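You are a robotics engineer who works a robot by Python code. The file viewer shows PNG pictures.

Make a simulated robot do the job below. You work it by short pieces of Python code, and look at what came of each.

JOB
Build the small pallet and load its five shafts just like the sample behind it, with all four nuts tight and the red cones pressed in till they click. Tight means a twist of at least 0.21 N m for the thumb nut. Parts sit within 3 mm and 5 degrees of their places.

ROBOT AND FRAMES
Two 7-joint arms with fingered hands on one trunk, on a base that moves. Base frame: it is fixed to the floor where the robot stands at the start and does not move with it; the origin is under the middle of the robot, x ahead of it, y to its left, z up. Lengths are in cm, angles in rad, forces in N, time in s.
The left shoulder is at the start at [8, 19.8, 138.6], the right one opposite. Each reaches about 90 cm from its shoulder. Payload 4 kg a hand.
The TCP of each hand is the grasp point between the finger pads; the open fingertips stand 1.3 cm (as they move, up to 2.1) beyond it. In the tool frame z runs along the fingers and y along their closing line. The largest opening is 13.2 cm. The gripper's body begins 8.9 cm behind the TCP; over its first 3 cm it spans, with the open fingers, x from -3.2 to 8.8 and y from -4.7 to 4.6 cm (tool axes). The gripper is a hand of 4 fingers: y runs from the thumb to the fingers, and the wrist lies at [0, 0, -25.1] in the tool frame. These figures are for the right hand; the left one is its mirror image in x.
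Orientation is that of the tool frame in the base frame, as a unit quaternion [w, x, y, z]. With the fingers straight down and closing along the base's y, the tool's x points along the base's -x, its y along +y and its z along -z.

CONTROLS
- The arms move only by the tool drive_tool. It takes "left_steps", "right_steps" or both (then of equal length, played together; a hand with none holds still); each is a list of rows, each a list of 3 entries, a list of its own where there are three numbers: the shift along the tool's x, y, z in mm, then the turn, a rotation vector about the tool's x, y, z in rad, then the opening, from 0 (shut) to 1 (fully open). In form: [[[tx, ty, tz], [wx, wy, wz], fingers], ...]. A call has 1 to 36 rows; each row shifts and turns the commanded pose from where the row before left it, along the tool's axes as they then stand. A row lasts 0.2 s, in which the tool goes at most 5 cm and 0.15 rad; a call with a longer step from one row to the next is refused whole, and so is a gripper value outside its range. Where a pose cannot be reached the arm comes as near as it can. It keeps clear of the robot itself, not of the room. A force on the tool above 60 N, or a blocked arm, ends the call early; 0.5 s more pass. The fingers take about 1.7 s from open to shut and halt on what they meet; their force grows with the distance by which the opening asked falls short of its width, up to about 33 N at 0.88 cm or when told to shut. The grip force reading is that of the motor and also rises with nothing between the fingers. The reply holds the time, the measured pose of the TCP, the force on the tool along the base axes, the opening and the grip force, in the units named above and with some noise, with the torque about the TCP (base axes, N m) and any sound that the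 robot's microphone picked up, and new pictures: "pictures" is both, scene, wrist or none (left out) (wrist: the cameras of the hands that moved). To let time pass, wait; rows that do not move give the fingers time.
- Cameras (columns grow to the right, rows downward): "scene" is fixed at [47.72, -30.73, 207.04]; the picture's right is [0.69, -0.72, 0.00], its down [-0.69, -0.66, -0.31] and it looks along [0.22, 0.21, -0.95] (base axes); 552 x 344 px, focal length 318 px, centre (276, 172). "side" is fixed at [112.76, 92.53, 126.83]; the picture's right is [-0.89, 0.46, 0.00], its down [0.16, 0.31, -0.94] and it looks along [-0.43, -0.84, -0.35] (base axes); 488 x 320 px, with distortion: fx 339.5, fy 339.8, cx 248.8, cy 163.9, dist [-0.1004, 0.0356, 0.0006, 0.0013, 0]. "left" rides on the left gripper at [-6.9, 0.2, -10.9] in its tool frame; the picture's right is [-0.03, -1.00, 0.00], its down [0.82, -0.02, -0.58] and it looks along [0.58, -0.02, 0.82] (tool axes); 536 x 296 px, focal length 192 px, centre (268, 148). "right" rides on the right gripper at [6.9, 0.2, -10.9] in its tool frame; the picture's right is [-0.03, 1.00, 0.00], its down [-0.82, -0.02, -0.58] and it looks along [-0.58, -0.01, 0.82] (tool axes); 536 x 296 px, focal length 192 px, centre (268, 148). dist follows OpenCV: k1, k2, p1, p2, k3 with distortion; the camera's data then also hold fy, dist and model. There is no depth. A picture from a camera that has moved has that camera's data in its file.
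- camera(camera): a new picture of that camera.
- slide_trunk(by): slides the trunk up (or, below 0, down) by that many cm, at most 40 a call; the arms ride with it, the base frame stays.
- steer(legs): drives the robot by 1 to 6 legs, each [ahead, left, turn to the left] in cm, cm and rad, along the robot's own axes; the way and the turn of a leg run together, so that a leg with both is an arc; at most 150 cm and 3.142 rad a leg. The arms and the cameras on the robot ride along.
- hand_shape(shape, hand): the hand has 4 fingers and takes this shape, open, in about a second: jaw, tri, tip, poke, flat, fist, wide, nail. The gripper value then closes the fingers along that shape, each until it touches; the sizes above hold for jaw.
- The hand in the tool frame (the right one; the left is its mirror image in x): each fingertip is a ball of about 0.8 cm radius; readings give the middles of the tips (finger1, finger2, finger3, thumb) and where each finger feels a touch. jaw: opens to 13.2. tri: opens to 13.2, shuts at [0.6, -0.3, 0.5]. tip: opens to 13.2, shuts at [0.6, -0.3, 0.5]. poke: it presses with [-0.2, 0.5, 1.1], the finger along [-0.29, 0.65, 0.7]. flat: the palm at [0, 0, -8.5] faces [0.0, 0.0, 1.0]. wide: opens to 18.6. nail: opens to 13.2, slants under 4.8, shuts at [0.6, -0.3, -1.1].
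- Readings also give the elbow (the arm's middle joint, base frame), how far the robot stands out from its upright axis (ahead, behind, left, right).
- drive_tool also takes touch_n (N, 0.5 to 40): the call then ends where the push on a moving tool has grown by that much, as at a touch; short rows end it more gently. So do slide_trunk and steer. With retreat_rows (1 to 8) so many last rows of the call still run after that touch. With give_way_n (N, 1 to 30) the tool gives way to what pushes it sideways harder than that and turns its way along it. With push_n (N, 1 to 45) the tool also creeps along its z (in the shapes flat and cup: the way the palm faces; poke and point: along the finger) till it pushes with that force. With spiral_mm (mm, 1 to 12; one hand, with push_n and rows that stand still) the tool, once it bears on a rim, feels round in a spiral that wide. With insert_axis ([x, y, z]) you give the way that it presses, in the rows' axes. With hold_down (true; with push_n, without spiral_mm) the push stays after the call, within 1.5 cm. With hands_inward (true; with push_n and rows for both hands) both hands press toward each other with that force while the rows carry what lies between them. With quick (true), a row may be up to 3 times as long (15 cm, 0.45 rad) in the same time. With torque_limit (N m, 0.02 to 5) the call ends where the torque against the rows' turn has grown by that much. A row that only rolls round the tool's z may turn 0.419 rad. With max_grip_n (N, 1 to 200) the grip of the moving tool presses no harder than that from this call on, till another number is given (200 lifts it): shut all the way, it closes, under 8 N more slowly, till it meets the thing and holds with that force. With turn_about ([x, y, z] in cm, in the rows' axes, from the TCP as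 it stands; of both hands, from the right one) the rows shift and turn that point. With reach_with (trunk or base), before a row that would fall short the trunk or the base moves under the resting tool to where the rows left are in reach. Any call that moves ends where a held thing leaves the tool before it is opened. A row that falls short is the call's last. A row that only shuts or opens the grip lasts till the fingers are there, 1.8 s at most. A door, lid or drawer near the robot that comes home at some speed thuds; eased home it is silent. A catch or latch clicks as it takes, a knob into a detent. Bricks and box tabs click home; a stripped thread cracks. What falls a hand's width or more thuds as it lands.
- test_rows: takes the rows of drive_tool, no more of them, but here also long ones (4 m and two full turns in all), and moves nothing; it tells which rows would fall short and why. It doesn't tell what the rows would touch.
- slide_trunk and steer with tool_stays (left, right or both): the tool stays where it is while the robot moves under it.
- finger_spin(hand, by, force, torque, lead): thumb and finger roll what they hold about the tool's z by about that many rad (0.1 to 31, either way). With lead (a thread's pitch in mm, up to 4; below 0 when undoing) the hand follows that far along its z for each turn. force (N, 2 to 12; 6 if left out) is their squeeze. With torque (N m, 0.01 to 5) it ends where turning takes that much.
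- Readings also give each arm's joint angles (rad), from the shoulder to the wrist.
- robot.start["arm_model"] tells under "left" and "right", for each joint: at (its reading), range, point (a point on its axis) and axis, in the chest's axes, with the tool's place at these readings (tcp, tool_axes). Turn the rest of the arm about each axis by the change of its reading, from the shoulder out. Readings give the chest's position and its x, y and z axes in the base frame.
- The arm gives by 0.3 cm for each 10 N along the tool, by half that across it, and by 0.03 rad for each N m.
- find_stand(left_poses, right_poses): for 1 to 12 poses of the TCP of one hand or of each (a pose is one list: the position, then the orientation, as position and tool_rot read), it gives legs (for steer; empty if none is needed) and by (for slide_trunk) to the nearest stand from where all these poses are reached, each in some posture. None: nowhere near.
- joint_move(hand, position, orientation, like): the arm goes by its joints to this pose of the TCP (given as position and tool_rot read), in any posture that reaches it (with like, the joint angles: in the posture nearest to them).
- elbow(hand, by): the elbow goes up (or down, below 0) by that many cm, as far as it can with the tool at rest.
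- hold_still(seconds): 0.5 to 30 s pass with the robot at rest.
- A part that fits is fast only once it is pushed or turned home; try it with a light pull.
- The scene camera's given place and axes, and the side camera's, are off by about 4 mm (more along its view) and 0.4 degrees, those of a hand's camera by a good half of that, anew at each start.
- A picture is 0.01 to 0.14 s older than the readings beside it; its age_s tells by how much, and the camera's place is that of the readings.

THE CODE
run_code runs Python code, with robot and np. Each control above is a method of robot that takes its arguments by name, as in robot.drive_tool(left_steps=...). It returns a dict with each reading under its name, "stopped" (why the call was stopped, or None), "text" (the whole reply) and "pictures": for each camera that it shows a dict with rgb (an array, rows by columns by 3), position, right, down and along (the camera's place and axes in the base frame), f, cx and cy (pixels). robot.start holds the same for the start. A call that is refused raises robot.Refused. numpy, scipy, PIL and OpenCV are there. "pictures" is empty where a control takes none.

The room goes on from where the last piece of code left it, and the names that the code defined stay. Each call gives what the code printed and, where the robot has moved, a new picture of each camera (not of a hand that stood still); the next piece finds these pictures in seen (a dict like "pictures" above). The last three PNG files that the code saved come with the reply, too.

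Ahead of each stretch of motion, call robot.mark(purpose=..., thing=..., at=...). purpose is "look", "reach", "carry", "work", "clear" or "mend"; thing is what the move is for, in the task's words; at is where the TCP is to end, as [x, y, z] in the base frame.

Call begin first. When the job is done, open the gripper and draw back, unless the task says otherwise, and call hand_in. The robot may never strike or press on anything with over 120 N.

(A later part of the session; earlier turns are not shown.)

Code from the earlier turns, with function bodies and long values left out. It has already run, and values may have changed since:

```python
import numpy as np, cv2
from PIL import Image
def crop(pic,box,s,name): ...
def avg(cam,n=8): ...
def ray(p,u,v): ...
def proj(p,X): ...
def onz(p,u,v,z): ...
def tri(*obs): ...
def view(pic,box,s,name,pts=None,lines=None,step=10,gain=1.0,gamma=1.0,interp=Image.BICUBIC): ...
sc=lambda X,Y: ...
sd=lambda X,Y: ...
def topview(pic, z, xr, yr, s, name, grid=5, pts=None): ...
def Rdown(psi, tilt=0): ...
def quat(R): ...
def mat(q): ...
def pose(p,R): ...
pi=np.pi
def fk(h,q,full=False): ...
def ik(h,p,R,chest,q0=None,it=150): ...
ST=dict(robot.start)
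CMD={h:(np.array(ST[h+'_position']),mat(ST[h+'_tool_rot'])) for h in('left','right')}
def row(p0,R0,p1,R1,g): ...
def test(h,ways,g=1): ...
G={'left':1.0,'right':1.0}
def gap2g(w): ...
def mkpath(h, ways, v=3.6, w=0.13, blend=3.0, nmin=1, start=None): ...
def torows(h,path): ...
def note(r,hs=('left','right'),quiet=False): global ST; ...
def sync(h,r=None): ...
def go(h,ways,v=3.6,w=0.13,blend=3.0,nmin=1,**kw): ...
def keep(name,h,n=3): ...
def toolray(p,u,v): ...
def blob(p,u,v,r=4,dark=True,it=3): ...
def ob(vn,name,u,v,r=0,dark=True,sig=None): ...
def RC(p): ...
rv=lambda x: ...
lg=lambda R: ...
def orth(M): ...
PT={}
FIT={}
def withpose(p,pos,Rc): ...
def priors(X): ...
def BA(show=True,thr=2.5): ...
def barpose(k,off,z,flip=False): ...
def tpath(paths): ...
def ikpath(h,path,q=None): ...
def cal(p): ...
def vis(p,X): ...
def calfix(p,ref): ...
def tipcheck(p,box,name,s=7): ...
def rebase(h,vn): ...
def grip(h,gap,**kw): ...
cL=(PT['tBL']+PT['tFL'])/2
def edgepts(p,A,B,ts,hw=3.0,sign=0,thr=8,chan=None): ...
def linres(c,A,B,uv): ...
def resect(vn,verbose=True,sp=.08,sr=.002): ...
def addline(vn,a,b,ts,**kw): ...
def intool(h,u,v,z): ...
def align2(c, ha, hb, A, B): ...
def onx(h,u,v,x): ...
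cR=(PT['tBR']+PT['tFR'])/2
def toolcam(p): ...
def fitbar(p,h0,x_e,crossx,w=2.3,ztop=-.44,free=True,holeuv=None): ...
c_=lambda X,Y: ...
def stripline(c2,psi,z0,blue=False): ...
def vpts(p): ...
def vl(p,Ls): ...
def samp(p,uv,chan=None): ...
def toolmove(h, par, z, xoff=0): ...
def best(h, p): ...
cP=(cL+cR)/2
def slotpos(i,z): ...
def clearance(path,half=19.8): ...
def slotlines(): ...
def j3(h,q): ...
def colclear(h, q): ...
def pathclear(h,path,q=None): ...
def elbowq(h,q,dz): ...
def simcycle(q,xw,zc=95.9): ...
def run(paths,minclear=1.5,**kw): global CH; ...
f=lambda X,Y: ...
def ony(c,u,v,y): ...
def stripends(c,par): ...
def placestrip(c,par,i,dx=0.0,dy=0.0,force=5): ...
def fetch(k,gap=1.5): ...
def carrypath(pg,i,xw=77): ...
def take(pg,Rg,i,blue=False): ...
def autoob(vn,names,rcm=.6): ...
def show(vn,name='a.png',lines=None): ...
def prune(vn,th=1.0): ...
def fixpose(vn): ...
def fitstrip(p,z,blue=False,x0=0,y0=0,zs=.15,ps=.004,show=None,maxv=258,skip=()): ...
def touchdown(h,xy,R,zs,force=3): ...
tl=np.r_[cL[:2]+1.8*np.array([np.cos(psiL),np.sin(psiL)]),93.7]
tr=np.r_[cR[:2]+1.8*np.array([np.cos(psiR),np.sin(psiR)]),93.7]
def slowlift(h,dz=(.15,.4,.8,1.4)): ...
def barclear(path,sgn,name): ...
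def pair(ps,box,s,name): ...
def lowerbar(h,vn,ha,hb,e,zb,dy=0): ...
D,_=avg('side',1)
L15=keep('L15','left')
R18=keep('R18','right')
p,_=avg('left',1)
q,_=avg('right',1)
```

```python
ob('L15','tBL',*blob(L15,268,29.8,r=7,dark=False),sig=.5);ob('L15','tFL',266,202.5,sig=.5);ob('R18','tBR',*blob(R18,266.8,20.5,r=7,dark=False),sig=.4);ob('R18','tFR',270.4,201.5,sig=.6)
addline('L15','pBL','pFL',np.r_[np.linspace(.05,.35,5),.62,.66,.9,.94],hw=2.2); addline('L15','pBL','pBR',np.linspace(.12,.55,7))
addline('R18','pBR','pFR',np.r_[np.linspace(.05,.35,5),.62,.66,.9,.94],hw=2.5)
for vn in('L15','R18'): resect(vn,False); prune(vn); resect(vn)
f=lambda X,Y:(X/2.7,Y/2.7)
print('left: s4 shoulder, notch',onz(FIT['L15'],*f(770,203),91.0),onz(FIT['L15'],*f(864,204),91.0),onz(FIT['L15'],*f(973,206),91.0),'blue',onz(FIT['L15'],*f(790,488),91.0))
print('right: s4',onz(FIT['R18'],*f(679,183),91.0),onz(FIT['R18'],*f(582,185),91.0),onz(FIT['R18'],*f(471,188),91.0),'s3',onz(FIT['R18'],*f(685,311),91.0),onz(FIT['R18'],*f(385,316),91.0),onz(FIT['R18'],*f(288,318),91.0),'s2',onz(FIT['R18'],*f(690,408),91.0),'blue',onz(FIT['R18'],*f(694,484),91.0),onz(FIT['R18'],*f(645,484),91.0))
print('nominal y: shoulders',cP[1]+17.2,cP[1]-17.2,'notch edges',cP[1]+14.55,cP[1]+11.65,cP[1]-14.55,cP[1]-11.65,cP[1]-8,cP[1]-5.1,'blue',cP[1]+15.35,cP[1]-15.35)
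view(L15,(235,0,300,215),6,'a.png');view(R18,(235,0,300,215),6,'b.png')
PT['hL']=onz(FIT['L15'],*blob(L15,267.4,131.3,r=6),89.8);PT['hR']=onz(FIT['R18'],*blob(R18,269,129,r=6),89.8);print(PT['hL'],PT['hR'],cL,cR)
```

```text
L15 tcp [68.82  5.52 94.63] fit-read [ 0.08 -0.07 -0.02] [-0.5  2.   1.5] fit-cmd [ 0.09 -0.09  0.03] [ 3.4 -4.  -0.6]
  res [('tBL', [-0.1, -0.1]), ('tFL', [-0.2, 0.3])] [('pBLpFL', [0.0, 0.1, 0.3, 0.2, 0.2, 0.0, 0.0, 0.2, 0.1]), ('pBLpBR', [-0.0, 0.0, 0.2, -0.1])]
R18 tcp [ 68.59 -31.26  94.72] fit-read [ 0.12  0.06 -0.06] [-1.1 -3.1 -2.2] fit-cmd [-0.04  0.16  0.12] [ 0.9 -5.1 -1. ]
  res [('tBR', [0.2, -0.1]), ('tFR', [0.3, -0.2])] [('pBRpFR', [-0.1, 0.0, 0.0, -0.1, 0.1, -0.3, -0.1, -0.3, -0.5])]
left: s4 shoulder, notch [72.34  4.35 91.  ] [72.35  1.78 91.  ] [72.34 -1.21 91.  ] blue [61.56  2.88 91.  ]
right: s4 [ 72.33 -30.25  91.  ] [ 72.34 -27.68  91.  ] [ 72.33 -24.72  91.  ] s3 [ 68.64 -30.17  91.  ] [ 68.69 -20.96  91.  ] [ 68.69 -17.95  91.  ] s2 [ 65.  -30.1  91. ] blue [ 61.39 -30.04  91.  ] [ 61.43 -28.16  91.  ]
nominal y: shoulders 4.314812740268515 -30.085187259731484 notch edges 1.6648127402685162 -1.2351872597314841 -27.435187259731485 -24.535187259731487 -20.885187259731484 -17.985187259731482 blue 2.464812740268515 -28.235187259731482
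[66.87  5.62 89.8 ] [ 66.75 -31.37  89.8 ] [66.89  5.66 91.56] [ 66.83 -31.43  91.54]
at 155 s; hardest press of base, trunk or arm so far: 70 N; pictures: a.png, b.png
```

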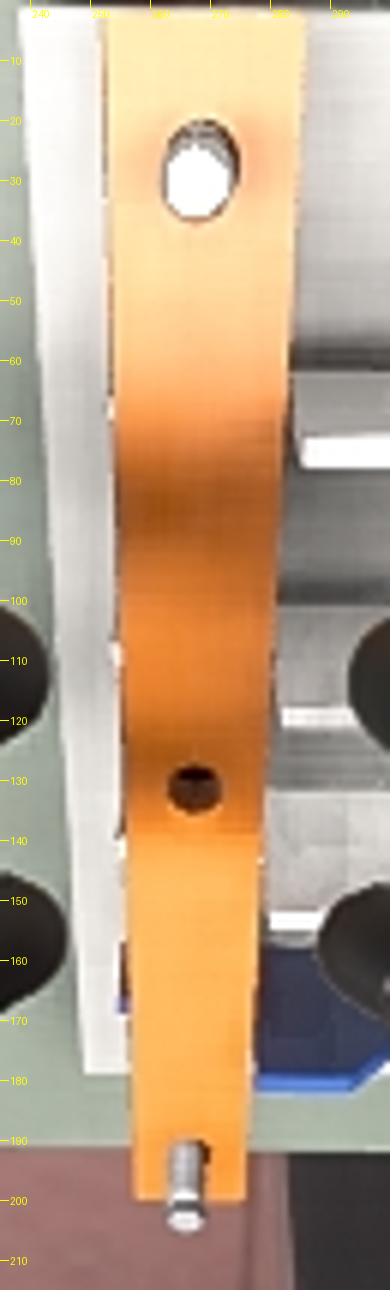

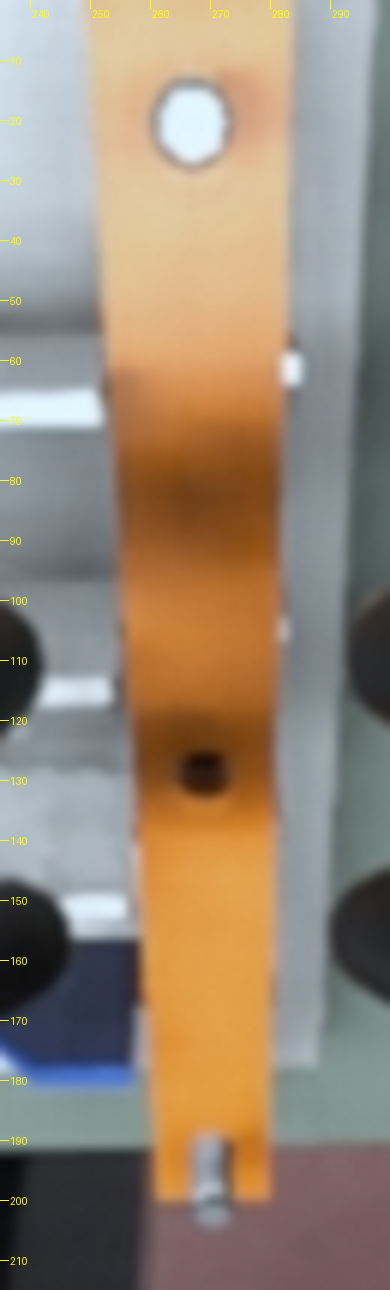

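```python
rebase('left','L15');rebase('right','R18')
for k in [k for k in PT if k[0] in 'obB']: PT['_'+k]=PT.pop(k)
def vpts(p): return [PT[k] for k in PT if vis(p,PT[k]) and k[0]!='_']
PIN={'left':np.array([-.6,-.3,.5]),'right':np.array([.6,-.3,.5])}
def pinch_at(h,X,psi,z):
    R=Rdown(psi); t=np.array(X,float)-R@PIN[h]; t[2]=z; return t,R
a=pinch_at('left',PT['n2'],pi,90.5); b=pinch_at('right',PT['n3'],pi,90.5)
robot.mark(purpose='reach',thing='thumb nuts',at=[float(a[0][0]),float(a[0][1]),86.6])
pl=mkpath('left',[((75,5.6,94.6),Rdown(1.4),gap2g(7)),((82,8,94.6),Rdown(2.9),gap2g(4.6)),(a[0]+[0,0,3],a[1]),(a[0],None)],w=.14)
pr=mkpath('right',[((77,-25,94.6),Rdown(pi),gap2g(6)),(b[0]+[0,0,3],b[1],gap2g(4.6)),(b[0],None)],v=2)
r=run({'left':pl,'right':pr})
print(r['left_fingertips'],r['right_fingertips'])
L16=keep('L16','left');R19=keep('R19','right')
show('L16');show('R19','b.png')
```

```text
left t 160.9 p [90.85  8.86 90.79] dcmd [-0.03  0.11  0.29] drot(mrad) [0. 0. 0.] F [0.5, 0.2, -0.1] T [0.0, 0.05, 0.0] gap 4.63 grip 0.0
right t 160.9 p [ 80.36 -20.35  90.52] dcmd [-0.29 -0.03  0.02] drot(mrad) [-6.  4.  2.] F [-0.1, 0.3, -0.4] T [0.02, 0.01, 0.04] gap 4.61 grip 0.0
{"left joints allow a turn about the tool's z of": [3.84, -2.269], "right joints allow a turn about the tool's z of": [5.236, -1.047], 'hardest press of base, trunk or arm so far': '70 N', 'stops so far': 1}
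[[-1.86, 3.13, 0.5], [1.81, 3.07, 0.54], [1.92, -3.16, 0.53], [-1.9, -3.11, 0.48]] [[1.73, 2.91, 0.5], [-1.79, 3.1, 0.63], [-1.74, -3.11, 0.46], [1.83, -3.06, 0.45]]
L16 cam in tool [ -6.78   0.16 -10.87] [[-0.0226, -0.9997, 0.0031], [0.8158, -0.0202, -0.5779], [0.5778, -0.0106, 0.816]]
R19 cam in tool [  6.88   0.16 -10.77] [[-0.0243, 0.9997, 0.0011], [-0.8161, -0.0192, -0.5777], [-0.5774, -0.0149, 0.8163]]
at 161 s; hardest press of base, trunk or arm so far: 70 N; pictures: scene, right, left, side, a.png, b.png
```

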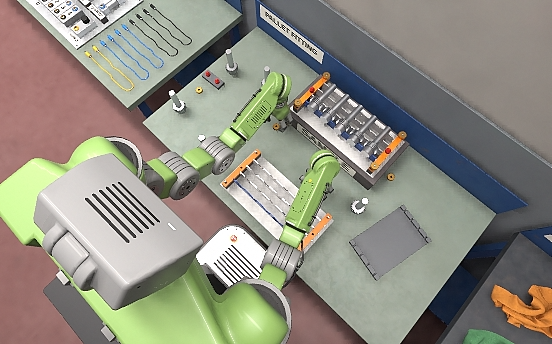

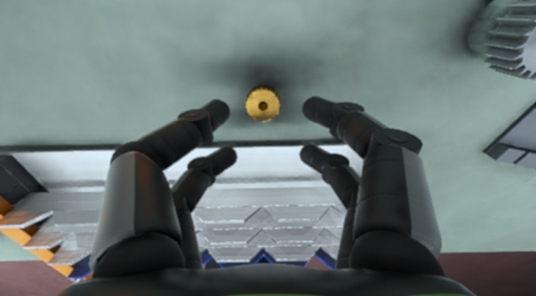

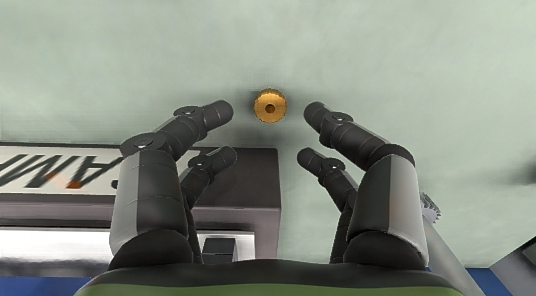

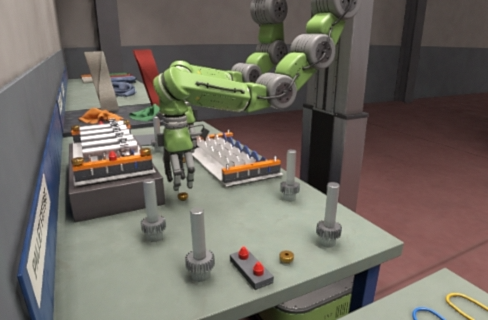

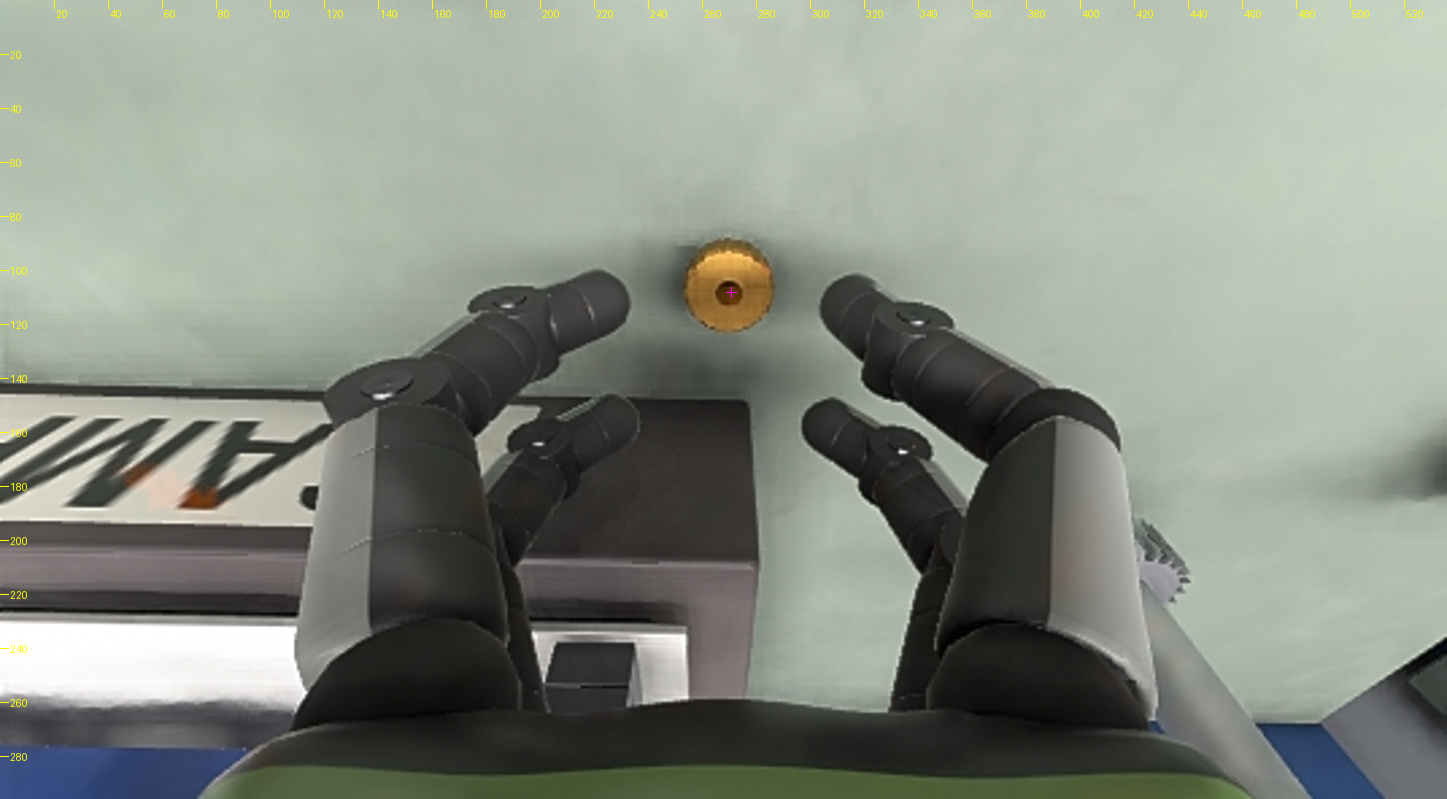

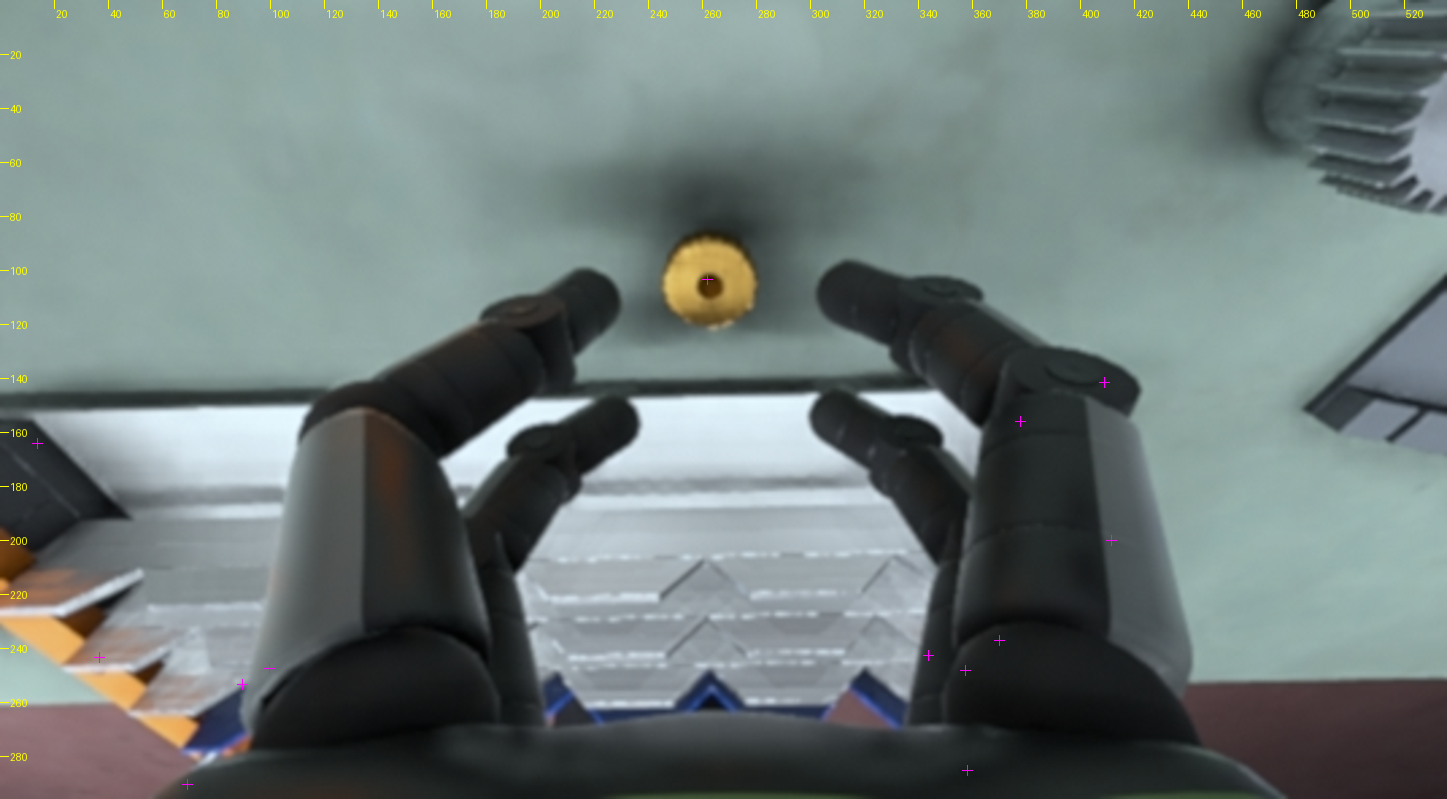

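```python
def nutsize(p,uv,z):
    c=cal(p); X=onz(c,*uv,z); out=[]
    for s in(1,-1):
        d=p['R'][:,1]*s; e=edgepts(c,X+d*1.45-p['R'][:,0]*.3,X+d*1.45+p['R'][:,0]*.3,[.5],hw=4,chan=[1,0,-1],thr=2)
        out.append(np.linalg.norm(onz(c,*e[0],z)-X))
    return X,out
uvL=blob(L16,270,108.5,r=6.5);uvR=blob(R19,263,105.8,r=6.5)
print(nutsize(L16,uvL,86.47),nutsize(R19,uvR,86.47))
CMD['left']=best('left',L16);CMD['right']=best('right',R19)
NT={}
for h,p,uv in(('left',L16,uvL),('right',R19,uvR)):
    NT[h]=CMD[h][0]+CMD[h][1]@intool(h,*uv,CMD[h][0][2]-86.47)
print(NT)
r=run({h:mkpath(h,[(np.r_[NT[h][:2],88.6],Rdown(pi),gap2g(2.3))],v=1.5,blend=1) for h in CMD})
print(r['left_fingertips'],r['right_fingertips'])
```

```text
(array([90.29,  8.98, 86.47]), [np.float64(1.3732619377817739), np.float64(1.3813799397513367)]) (array([ 80.99, -20.08,  86.47]), [np.float64(1.3769599472130596), np.float64(1.4242179471831167)])
{'left': array([90.35,  8.96, 86.47]), 'right': array([ 81.01, -20.06,  86.47])}
left t 162.0 p [90.33  8.9  88.37] dcmd [-0.02 -0.06 -0.23] drot(mrad) [-2. -4. -4.] F [0.0, -0.7, -0.5] T [-0.01, 0.03, -0.01] gap 2.71 grip 1.5
right t 162.0 p [ 80.99 -19.99  88.48] dcmd [-0.02  0.07 -0.12] drot(mrad) [ 2. -2.  4.] F [-0.6, 0.0, 0.3] T [-0.01, 0.04, -0.02] gap 2.49 grip 0.1
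{"left joints allow a turn about the tool's z of": [3.84, -2.094], "right joints allow a turn about the tool's z of": [5.061, -1.047], 'hardest press of base, trunk or arm so far': '70 N', 'stops so far': 1}
[[-1.79, 2.13, 0.56], [1.81, 2.07, 0.53], [1.75, -2.1, 0.52], [-1.9, -2.05, 0.52]] [[1.8, 1.65, 0.44], [-1.83, 1.43, 0.43], [-1.8, -1.7, 0.42], [1.77, -1.97, 0.41]]
at 162 s; hardest press of base, trunk or arm so far: 70 N; pictures: scene, right, left, side
```

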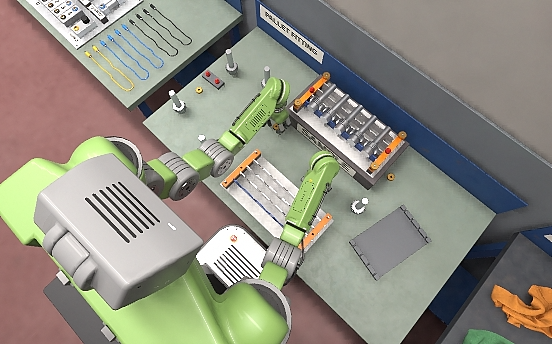

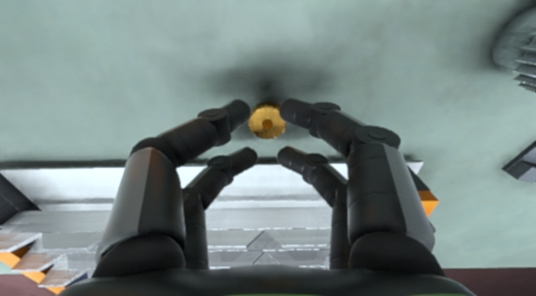

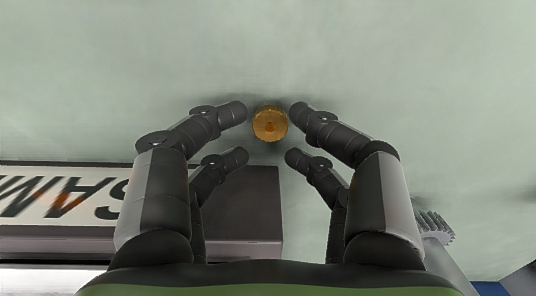

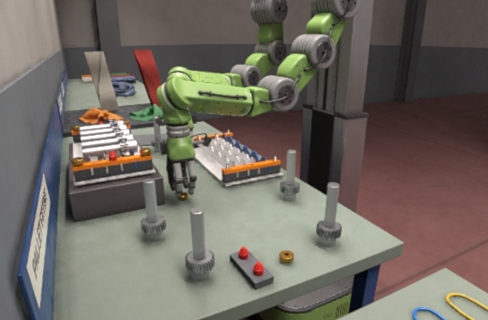

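```python
L17=keep('L17','left');R20=keep('R20','right')
pair((L17,R20),(208,80,328,190),6,'a.png')
uvL=blob(L17,269.7,126.5,r=7.5);uvR=blob(R20,267.5,124,r=7.5)
print(uvL,uvR,intool('left',*uvL,best('left',L17)[0][2]-86.47),intool('right',*uvR,best('right',R20)[0][2]-86.47))
```

```text
L17 cam in tool [ -6.8    0.07 -11.07] [[-0.0255, -0.9997, 0.0008], [0.8163, -0.0212, -0.5771], [0.5769, -0.014, 0.8167]]
R20 cam in tool [  6.95   0.21 -10.89] [[-0.027, 0.9996, -0.0002], [-0.8164, -0.0222, -0.577], [-0.5768, -0.0154, 0.8167]]
(np.float64(270.47), np.float64(126.27)) (np.float64(267.87), np.float64(126.9)) [-0.15 -0.15  1.97] [-0.13  0.07  2.  ]
at 162 s; hardest press of base, trunk or arm so far: 70 N; pictures: a.png
```

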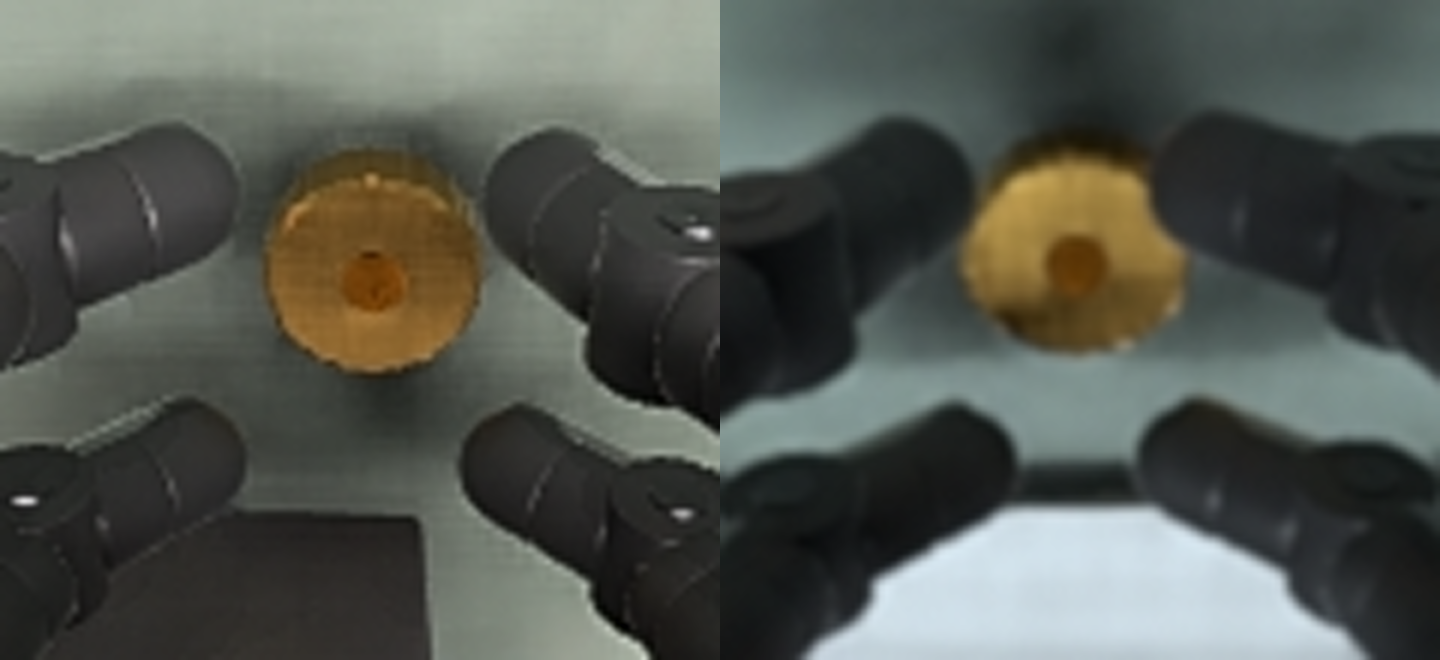

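```python
CMD['left']=best('left',L17);CMD['right']=best('right',R20)
for h,uv in(('left',(270.2,127.2)),('right',(267.5,124.3))):
    NT[h]=CMD[h][0]+CMD[h][1]@intool(h,*uv,CMD[h][0][2]-86.47)
print(NT)
robot.mark(purpose='reach',thing='thumb nut',at=[float(NT['left'][0]),float(NT['left'][1]),86.6])
r=go('left',[(np.r_[NT['left'][:2],86.6],Rdown(pi))],v=1.2,blend=1,pics=None); print(r['left_fingertips'],r['right_fingertips'],r['right_finger_gap'])
r=grip('left',0,max_grip_n=12,pics='wrist'); print(r['left_fingertips'])
L18=keep('L18','left'); view(L18,(200,70,340,200),8,'a.png')
```

```text
{'left': array([90.32,  9.08, 86.47]), 'right': array([ 81.11, -20.03,  86.47])}
left t 163.3 p [90.26  9.04 86.47] dcmd [-0.06 -0.04 -0.13] drot(mrad) [4. 6. 4.] F [0.1, -0.2, -0.1] T [0.01, -0.01, -0.05] gap 2.26 grip 0.1
{"left joints allow a turn about the tool's z of": [3.84, -2.094], 'hardest press of base, trunk or arm so far': '70 N', 'stops so far': 1}
[[-1.79, 1.86, 0.51], [1.83, 1.9, 0.52], [1.84, -1.97, 0.43], [-2.0, -1.89, 0.52]] [[1.77, 1.84, 0.48], [-1.77, 1.87, 0.44], [-1.82, -1.97, 0.48], [1.79, -1.88, 0.55]] 2.21
left t 165.2 p [90.17  8.96 86.59] dcmd [-0.15 -0.12 -0.01] drot(mrad) [4. 6. 4.] F [-0.2, -0.5, -0.7] T [-0.02, 0.03, 0.02] gap 0.06 grip 12.6
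{'left_mean force': [-0.01, -0.04, 0.04], 'left_touch': [[-1.49, 0.48, 0.42], [1.65, 0.13, 0.34], [1.48, -0.39, 0.45], [-1.57, -0.25, 0.33]], 'right_mean force': [0.21, 0.15, 0.03], "left joints allow a turn about the tool's z of": [3.84, -2.094], 'hardest press of base, trunk or arm so far': '70 N', 'stops so far': 1}
[[-1.88, 0.68, 0.48], [1.77, 0.46, 0.43], [1.84, -0.6, 0.34], [-1.85, -0.54, 0.4]]
L18 cam in tool [ -6.74   0.1  -10.8 ] [[-0.0259, -0.9997, 0.0024], [0.8164, -0.0225, -0.5771], [0.577, -0.0129, 0.8166]]
at 165 s; hardest press of base, trunk or arm so far: 70 N; pictures: scene, left, side, a.png
```

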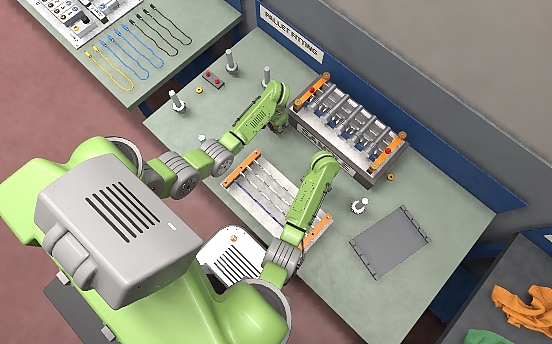

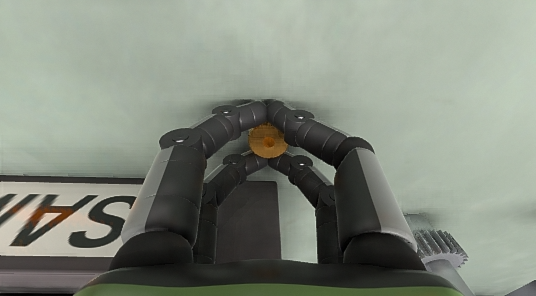

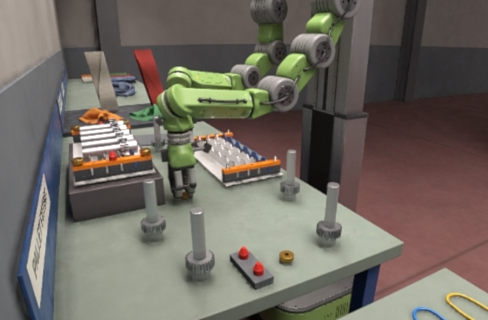

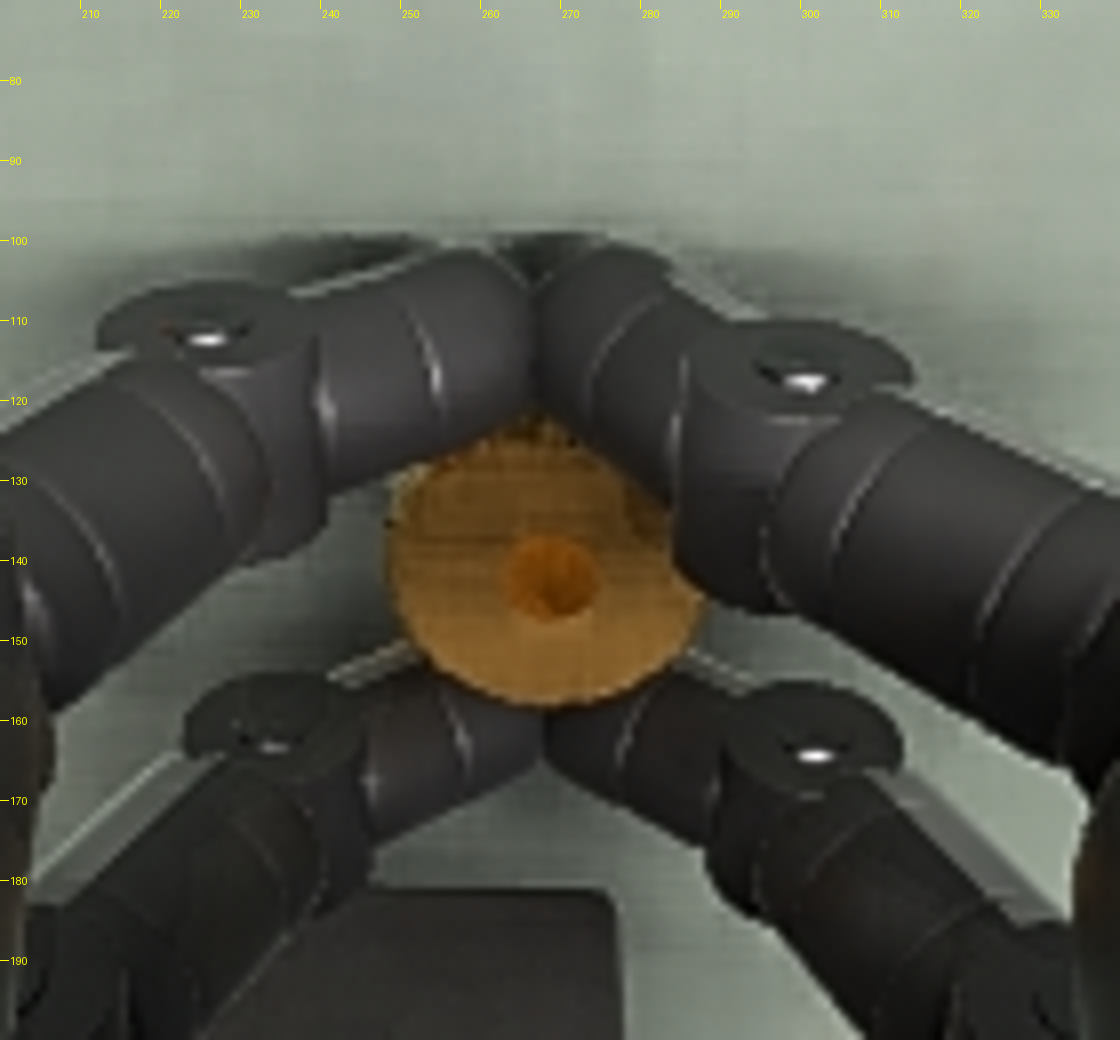

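```python
robot.mark(purpose='reach',thing='thumb nut',at=[float(NT['right'][0]),float(NT['right'][1]),86.6])
r=go('right',[(np.r_[NT['right'][:2],86.6],Rdown(pi))],v=1.2,blend=1,pics=None)
r=grip('right',0,max_grip_n=12); print(r['right_fingertips'])
robot.mark(purpose='carry',thing='thumb nuts',at=[float(PT['tBL'][0]),float(PT['tBL'][1]),93.1])
a=slowlift('left');b=slowlift('right')
pl=a+mkpath('left',[(np.r_[NT['left'][:2]-[1,0],94.5],None),(np.r_[PT['tBL'][:2],94.6],Rdown(pi)),(np.r_[PT['tBL'][:2],93.8],None)],v=3,blend=2,start=a[-1][:2])
pr=b+mkpath('right',[(np.r_[NT['right'][:2],94.5],None),(np.r_[PT['tFR'][:2],94.6],Rdown(pi)),(np.r_[PT['tFR'][:2],93.8],None)],v=3,blend=2,start=b[-1][:2])
r=run({'left':pl,'right':pr})
L19=keep('L19','left');R21=keep('R21','right')
show('L19');show('R21','b.png');pair((L19,R21),(208,80,328,190),6,'c.png')
```

```text
right t 166.1 p [ 81.27 -20.12  86.58] dcmd [ 0.16 -0.09 -0.02] drot(mrad) [ 0.  0. -8.] F [-0.2, -0.6, 0.2] T [0.0, -0.04, 0.02] gap 2.21 grip 0.0
{'left_touch': [[-1.52, 0.38, 0.31], [1.67, 0.21, 0.35], [1.51, -0.43, 0.43], [-1.52, -0.11, 0.45]], "right joints allow a turn about the tool's z of": [5.061, -1.047], 'hardest press of base, trunk or arm so far': '70 N', 'stops so far': 1}
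right t 167.4 p [ 81.23 -20.09  86.53] dcmd [ 0.12 -0.06 -0.07] drot(mrad) [ 0.  0. -8.] F [-0.3, 0.4, -0.1] T [-0.01, -0.01, 0.0] gap 0.23 grip 11.5
{'left_mean force': [0.06, -0.28, 0.13], 'left_touch': [[-1.49, 0.36, 0.34], [1.6, 0.28, 0.37], [1.49, -0.41, 0.38], [-1.5, -0.17, 0.4]], 'right_mean force': [-0.04, 0.1, 0.35], 'right_touch': [[1.34, 0.27, 0.5], [-1.44, 0.5, 0.31], [-1.41, -0.52, 0.45], [1.42, -0.38, 0.4]], "right joints allow a turn about the tool's z of": [5.061, -1.047], 'hardest press of base, trunk or arm so far': '70 N', 'stops so far': 1}
[[1.83, 0.71, 0.44], [-1.76, 0.92, 0.4], [-1.76, -0.77, 0.42], [1.91, -0.72, 0.51]]
left t 171.9 p [75.01  5.74 93.77] dcmd [-0.18  0.07 -0.03] drot(mrad) [4. 6. 4.] F [0.4, -0.7, -0.7] T [0.01, 0.01, 0.04] gap 0.03 grip 12.0
right t 171.9 p [ 58.81 -31.42  94.  ] dcmd [ 0.27 -0.    0.2 ] drot(mrad) [ 2. -0. -8.] F [0.3, 0.1, -0.5] T [0.0, 0.0, -0.03] gap 0.0 grip 12.4
{'left_touch': [[-1.57, 0.3, 0.4], None, None, None], 'right_touch': [[1.58, 0.18, 0.43], None, [-1.73, -0.31, 0.52], None], "left joints allow a turn about the tool's z of": [3.84, -2.618], "right joints allow a turn about the tool's z of": [5.76, -0.698], 'hardest press of base, trunk or arm so far': '70 N', 'stops so far': 1}
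L19 cam in tool [ -6.66   0.35 -10.83] [[-0.0235, -0.9998, 0.0008], [0.8158, -0.0196, -0.5778], [0.5778, -0.0129, 0.8161]]
R21 cam in tool [  6.72   0.13 -10.85] [[-0.0222, 0.9998, -0.0013], [-0.8158, -0.0189, -0.5781], [-0.5779, -0.0118, 0.8159]]
at 172 s; hardest press of base, trunk or arm so far: 70 N; pictures: scene, right, left, side, a.png, b.png, c.png
```

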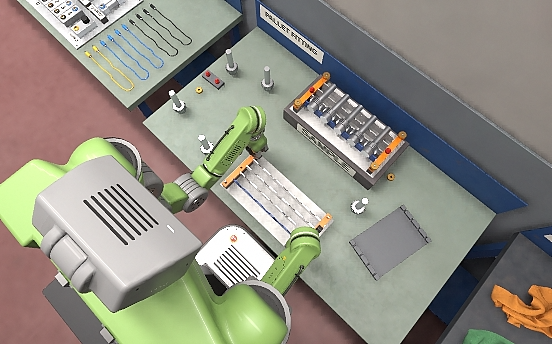

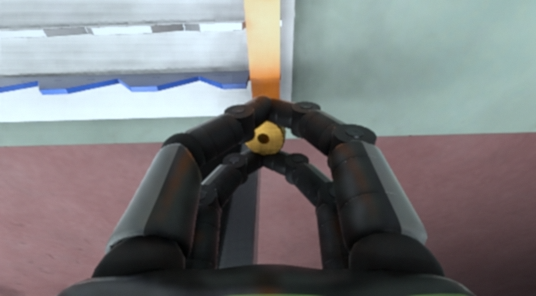

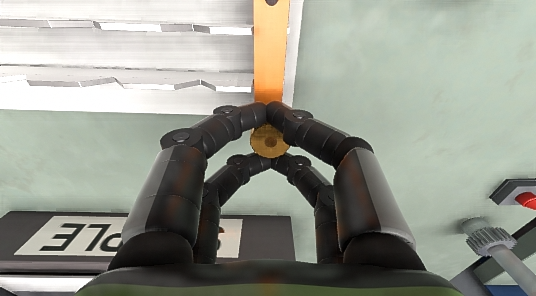

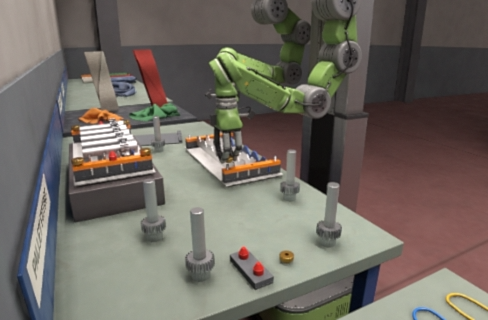

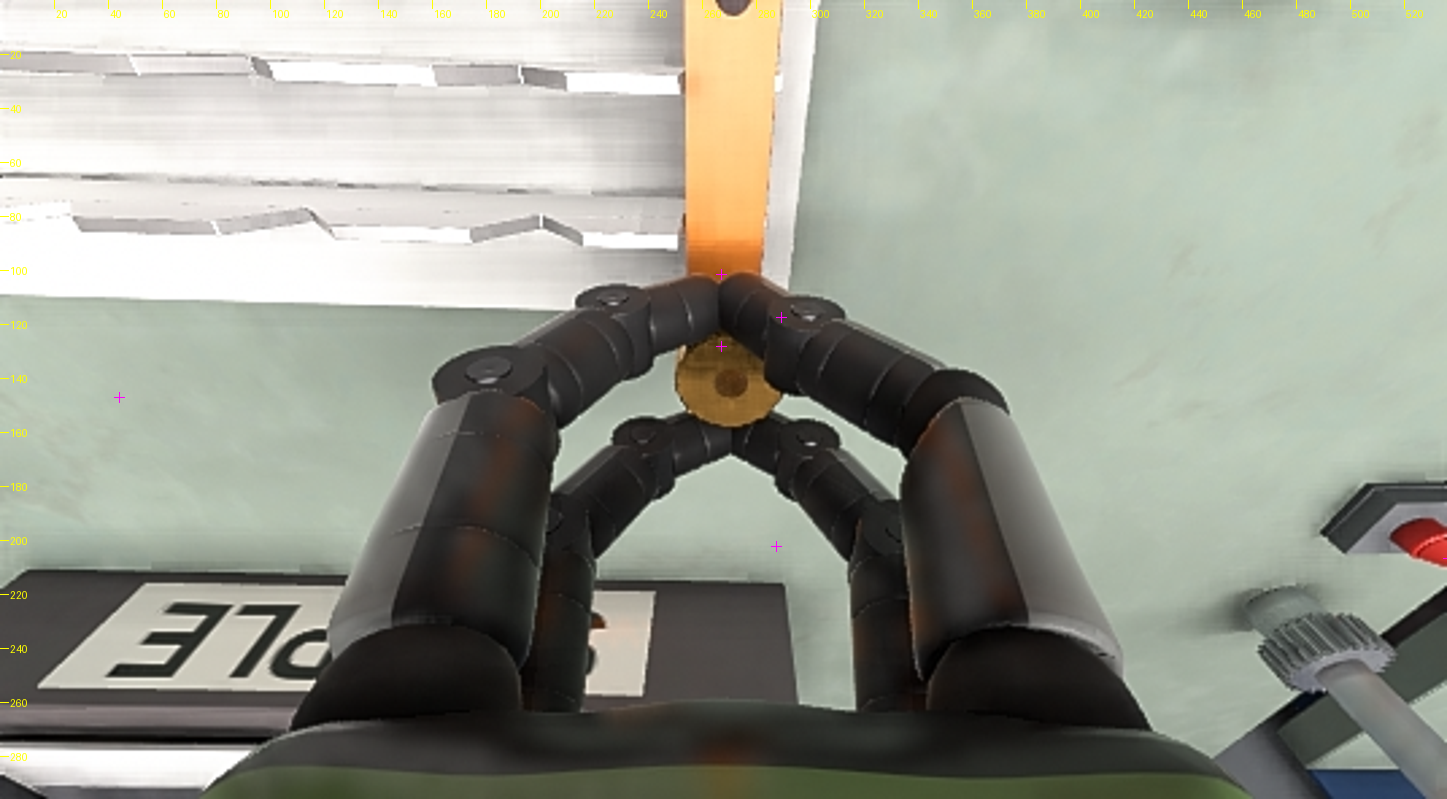

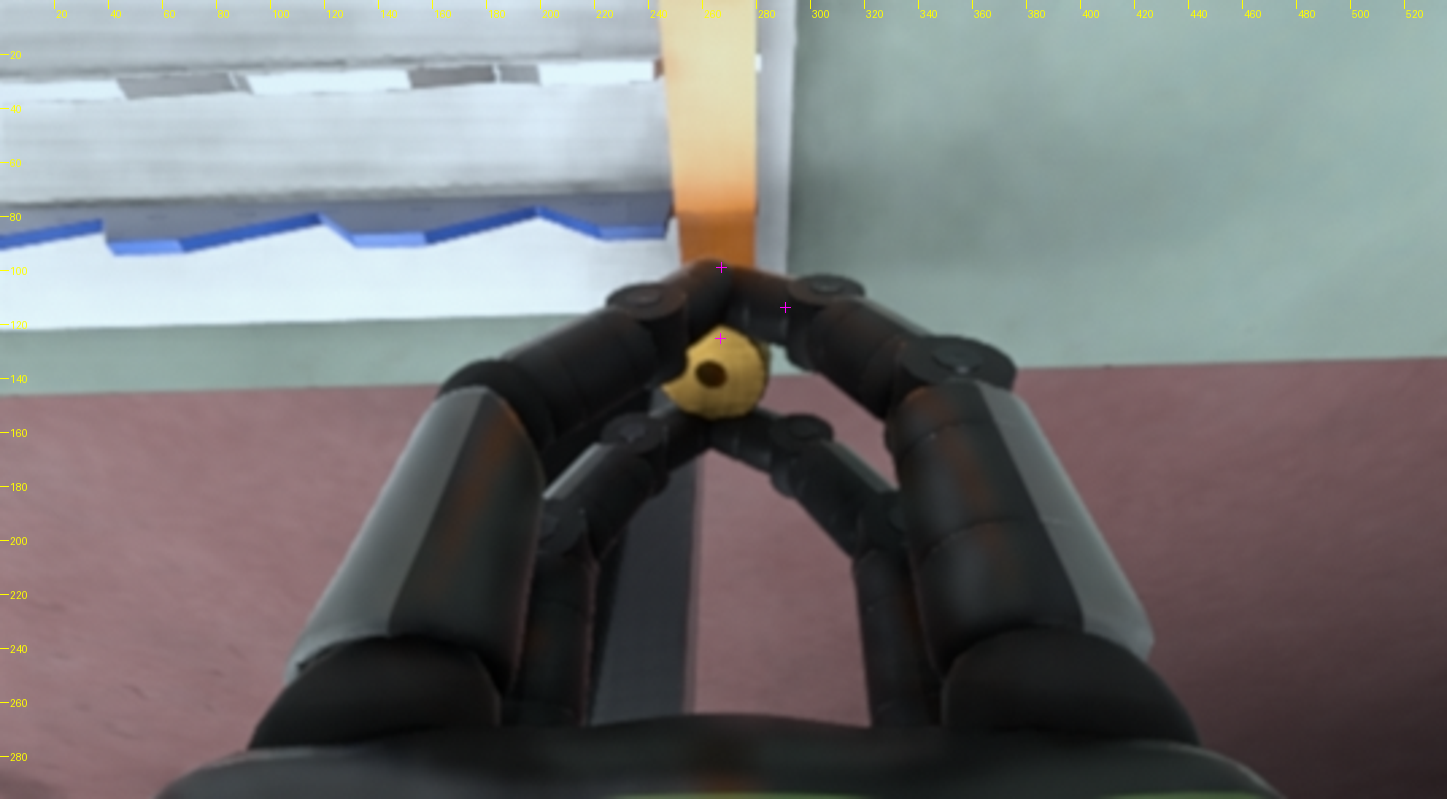

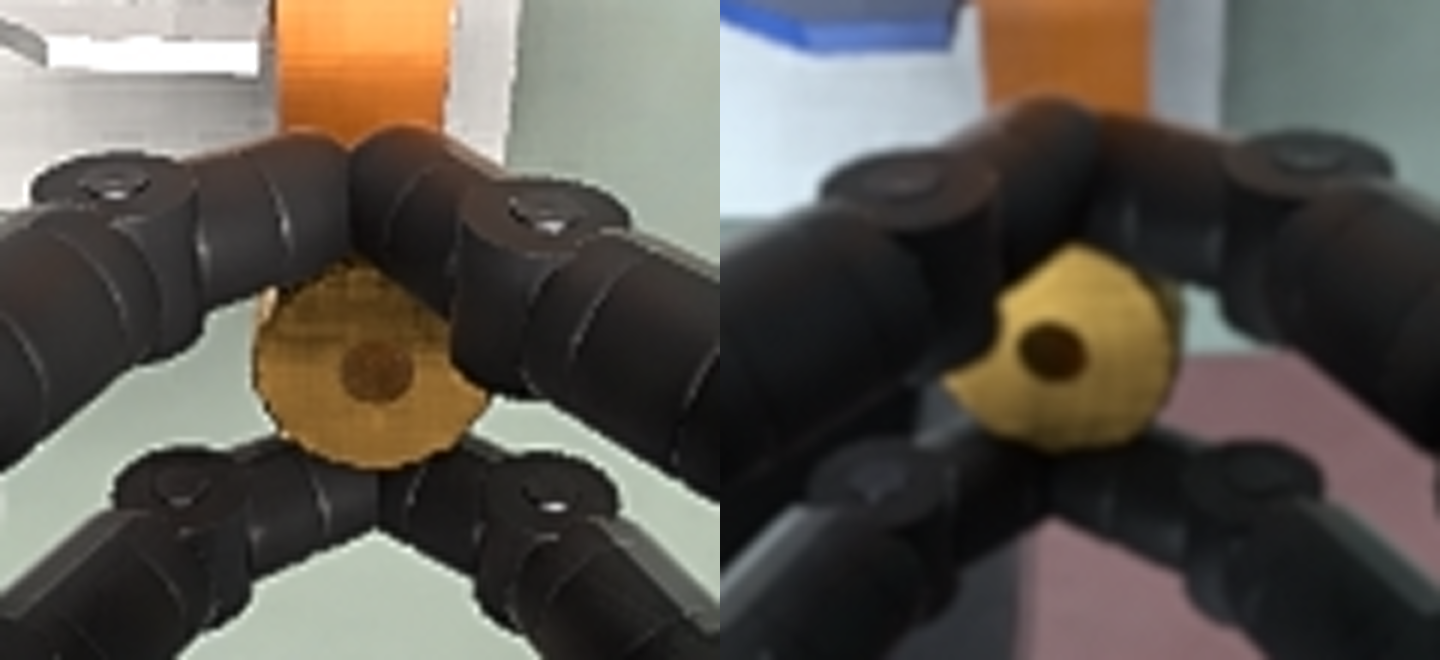

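```python
print(ST['left_fingertips'],ST['right_fingertips'])
addline('L19','pBL','pFL',np.linspace(.12,.5,7),hw=3.5); addline('L19','pBL','pBR',np.linspace(.23,.6,8),hw=3.5)
addline('R21','pBR','pFR',np.linspace(.5,.88,7),hw=3.5); addline('R21','pFL','pFR',np.linspace(.4,.77,8),hw=3.5)
for vn,n in(('L19','tBL'),('R21','tFR')):
    resect(vn,False); prune(vn); c=resect(vn); print('stud in tool',c['R'].T@(PT[n]-c['tcp']))
def circ(C,n,r,k=48):
    n=np.array(n,float);n/=np.linalg.norm(n); a=np.cross(n,[0,1,0]);a/=np.linalg.norm(a);b=np.cross(n,a)
    return [np.array(C)+r*(a*np.cos(t)+b*np.sin(t)) for t in np.linspace(0,2*pi,k)]
def nutlines(C,n=(0,0,1)):
    n=np.array(n,float)/np.linalg.norm(n); return [circ(C,n,1.39),circ(C,n,.38),circ(np.array(C)+1.45*n,n,1.39)]
Cl=intool('left',270.8,142,.1);Cr=intool('right',263.5,138.7,.1);print(Cl,Cr)
view(toolcam(L19),(235,105,305,170),15,'a.png',lines=nutlines(Cl),gamma=.7);view(toolcam(R21),(230,105,300,170),15,'b.png',lines=nutlines(Cr),gamma=.7)
D,_=avg('side',1); view(D,(190,115,260,185),14,'c.png',gamma=.7)
```

```text
[[-1.88, 0.68, 0.48], [1.81, 0.16, 0.22], [1.79, -0.53, 0.4], [-1.88, -0.43, 0.38]] [[1.79, 0.49, 0.32], [-1.81, 0.06, 0.32], [-1.81, -0.54, 0.47], [1.96, -0.21, 0.33]]
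L19 tcp [75.05  5.64 93.72] fit-read [ 0.04 -0.1  -0.05] [-0.7 -0.7 -0.3] fit-cmd [-0.13 -0.03 -0.08] [3.3 5.3 3.7]
  res [] [('pBLpFL', [0.0, -0.1, 0.1, 0.2, -0.0, -0.0]), ('pBLpBR', [-0.2, 0.0, -0.1, -0.1, 0.2, -0.3, 0.1, -0.2])]
stud in tool [ 0.14 -0.02  2.18]
R21 tcp [ 58.79 -31.43  93.96] fit-read [-0.02 -0.01 -0.04] [-1.2 -0.6  0.8] fit-cmd [ 0.25 -0.02  0.16] [ 0.8 -0.6 -7.2]
  res [] [('pBRpFR', [-0.4, 0.2, 0.2, 0.1, 0.0, -0.1]), ('pFLpFR', [0.1, 0.0, -0.1, 0.2, -0.1, 0.2, 0.1, -0.1])]
stud in tool [-0.25 -0.01  2.43]
[ 0.06 -0.16  0.1 ] [ 0.03 -0.22  0.1 ]
at 172 s; hardest press of base, trunk or arm so far: 70 N; pictures: a.png, b.png, c.png
```

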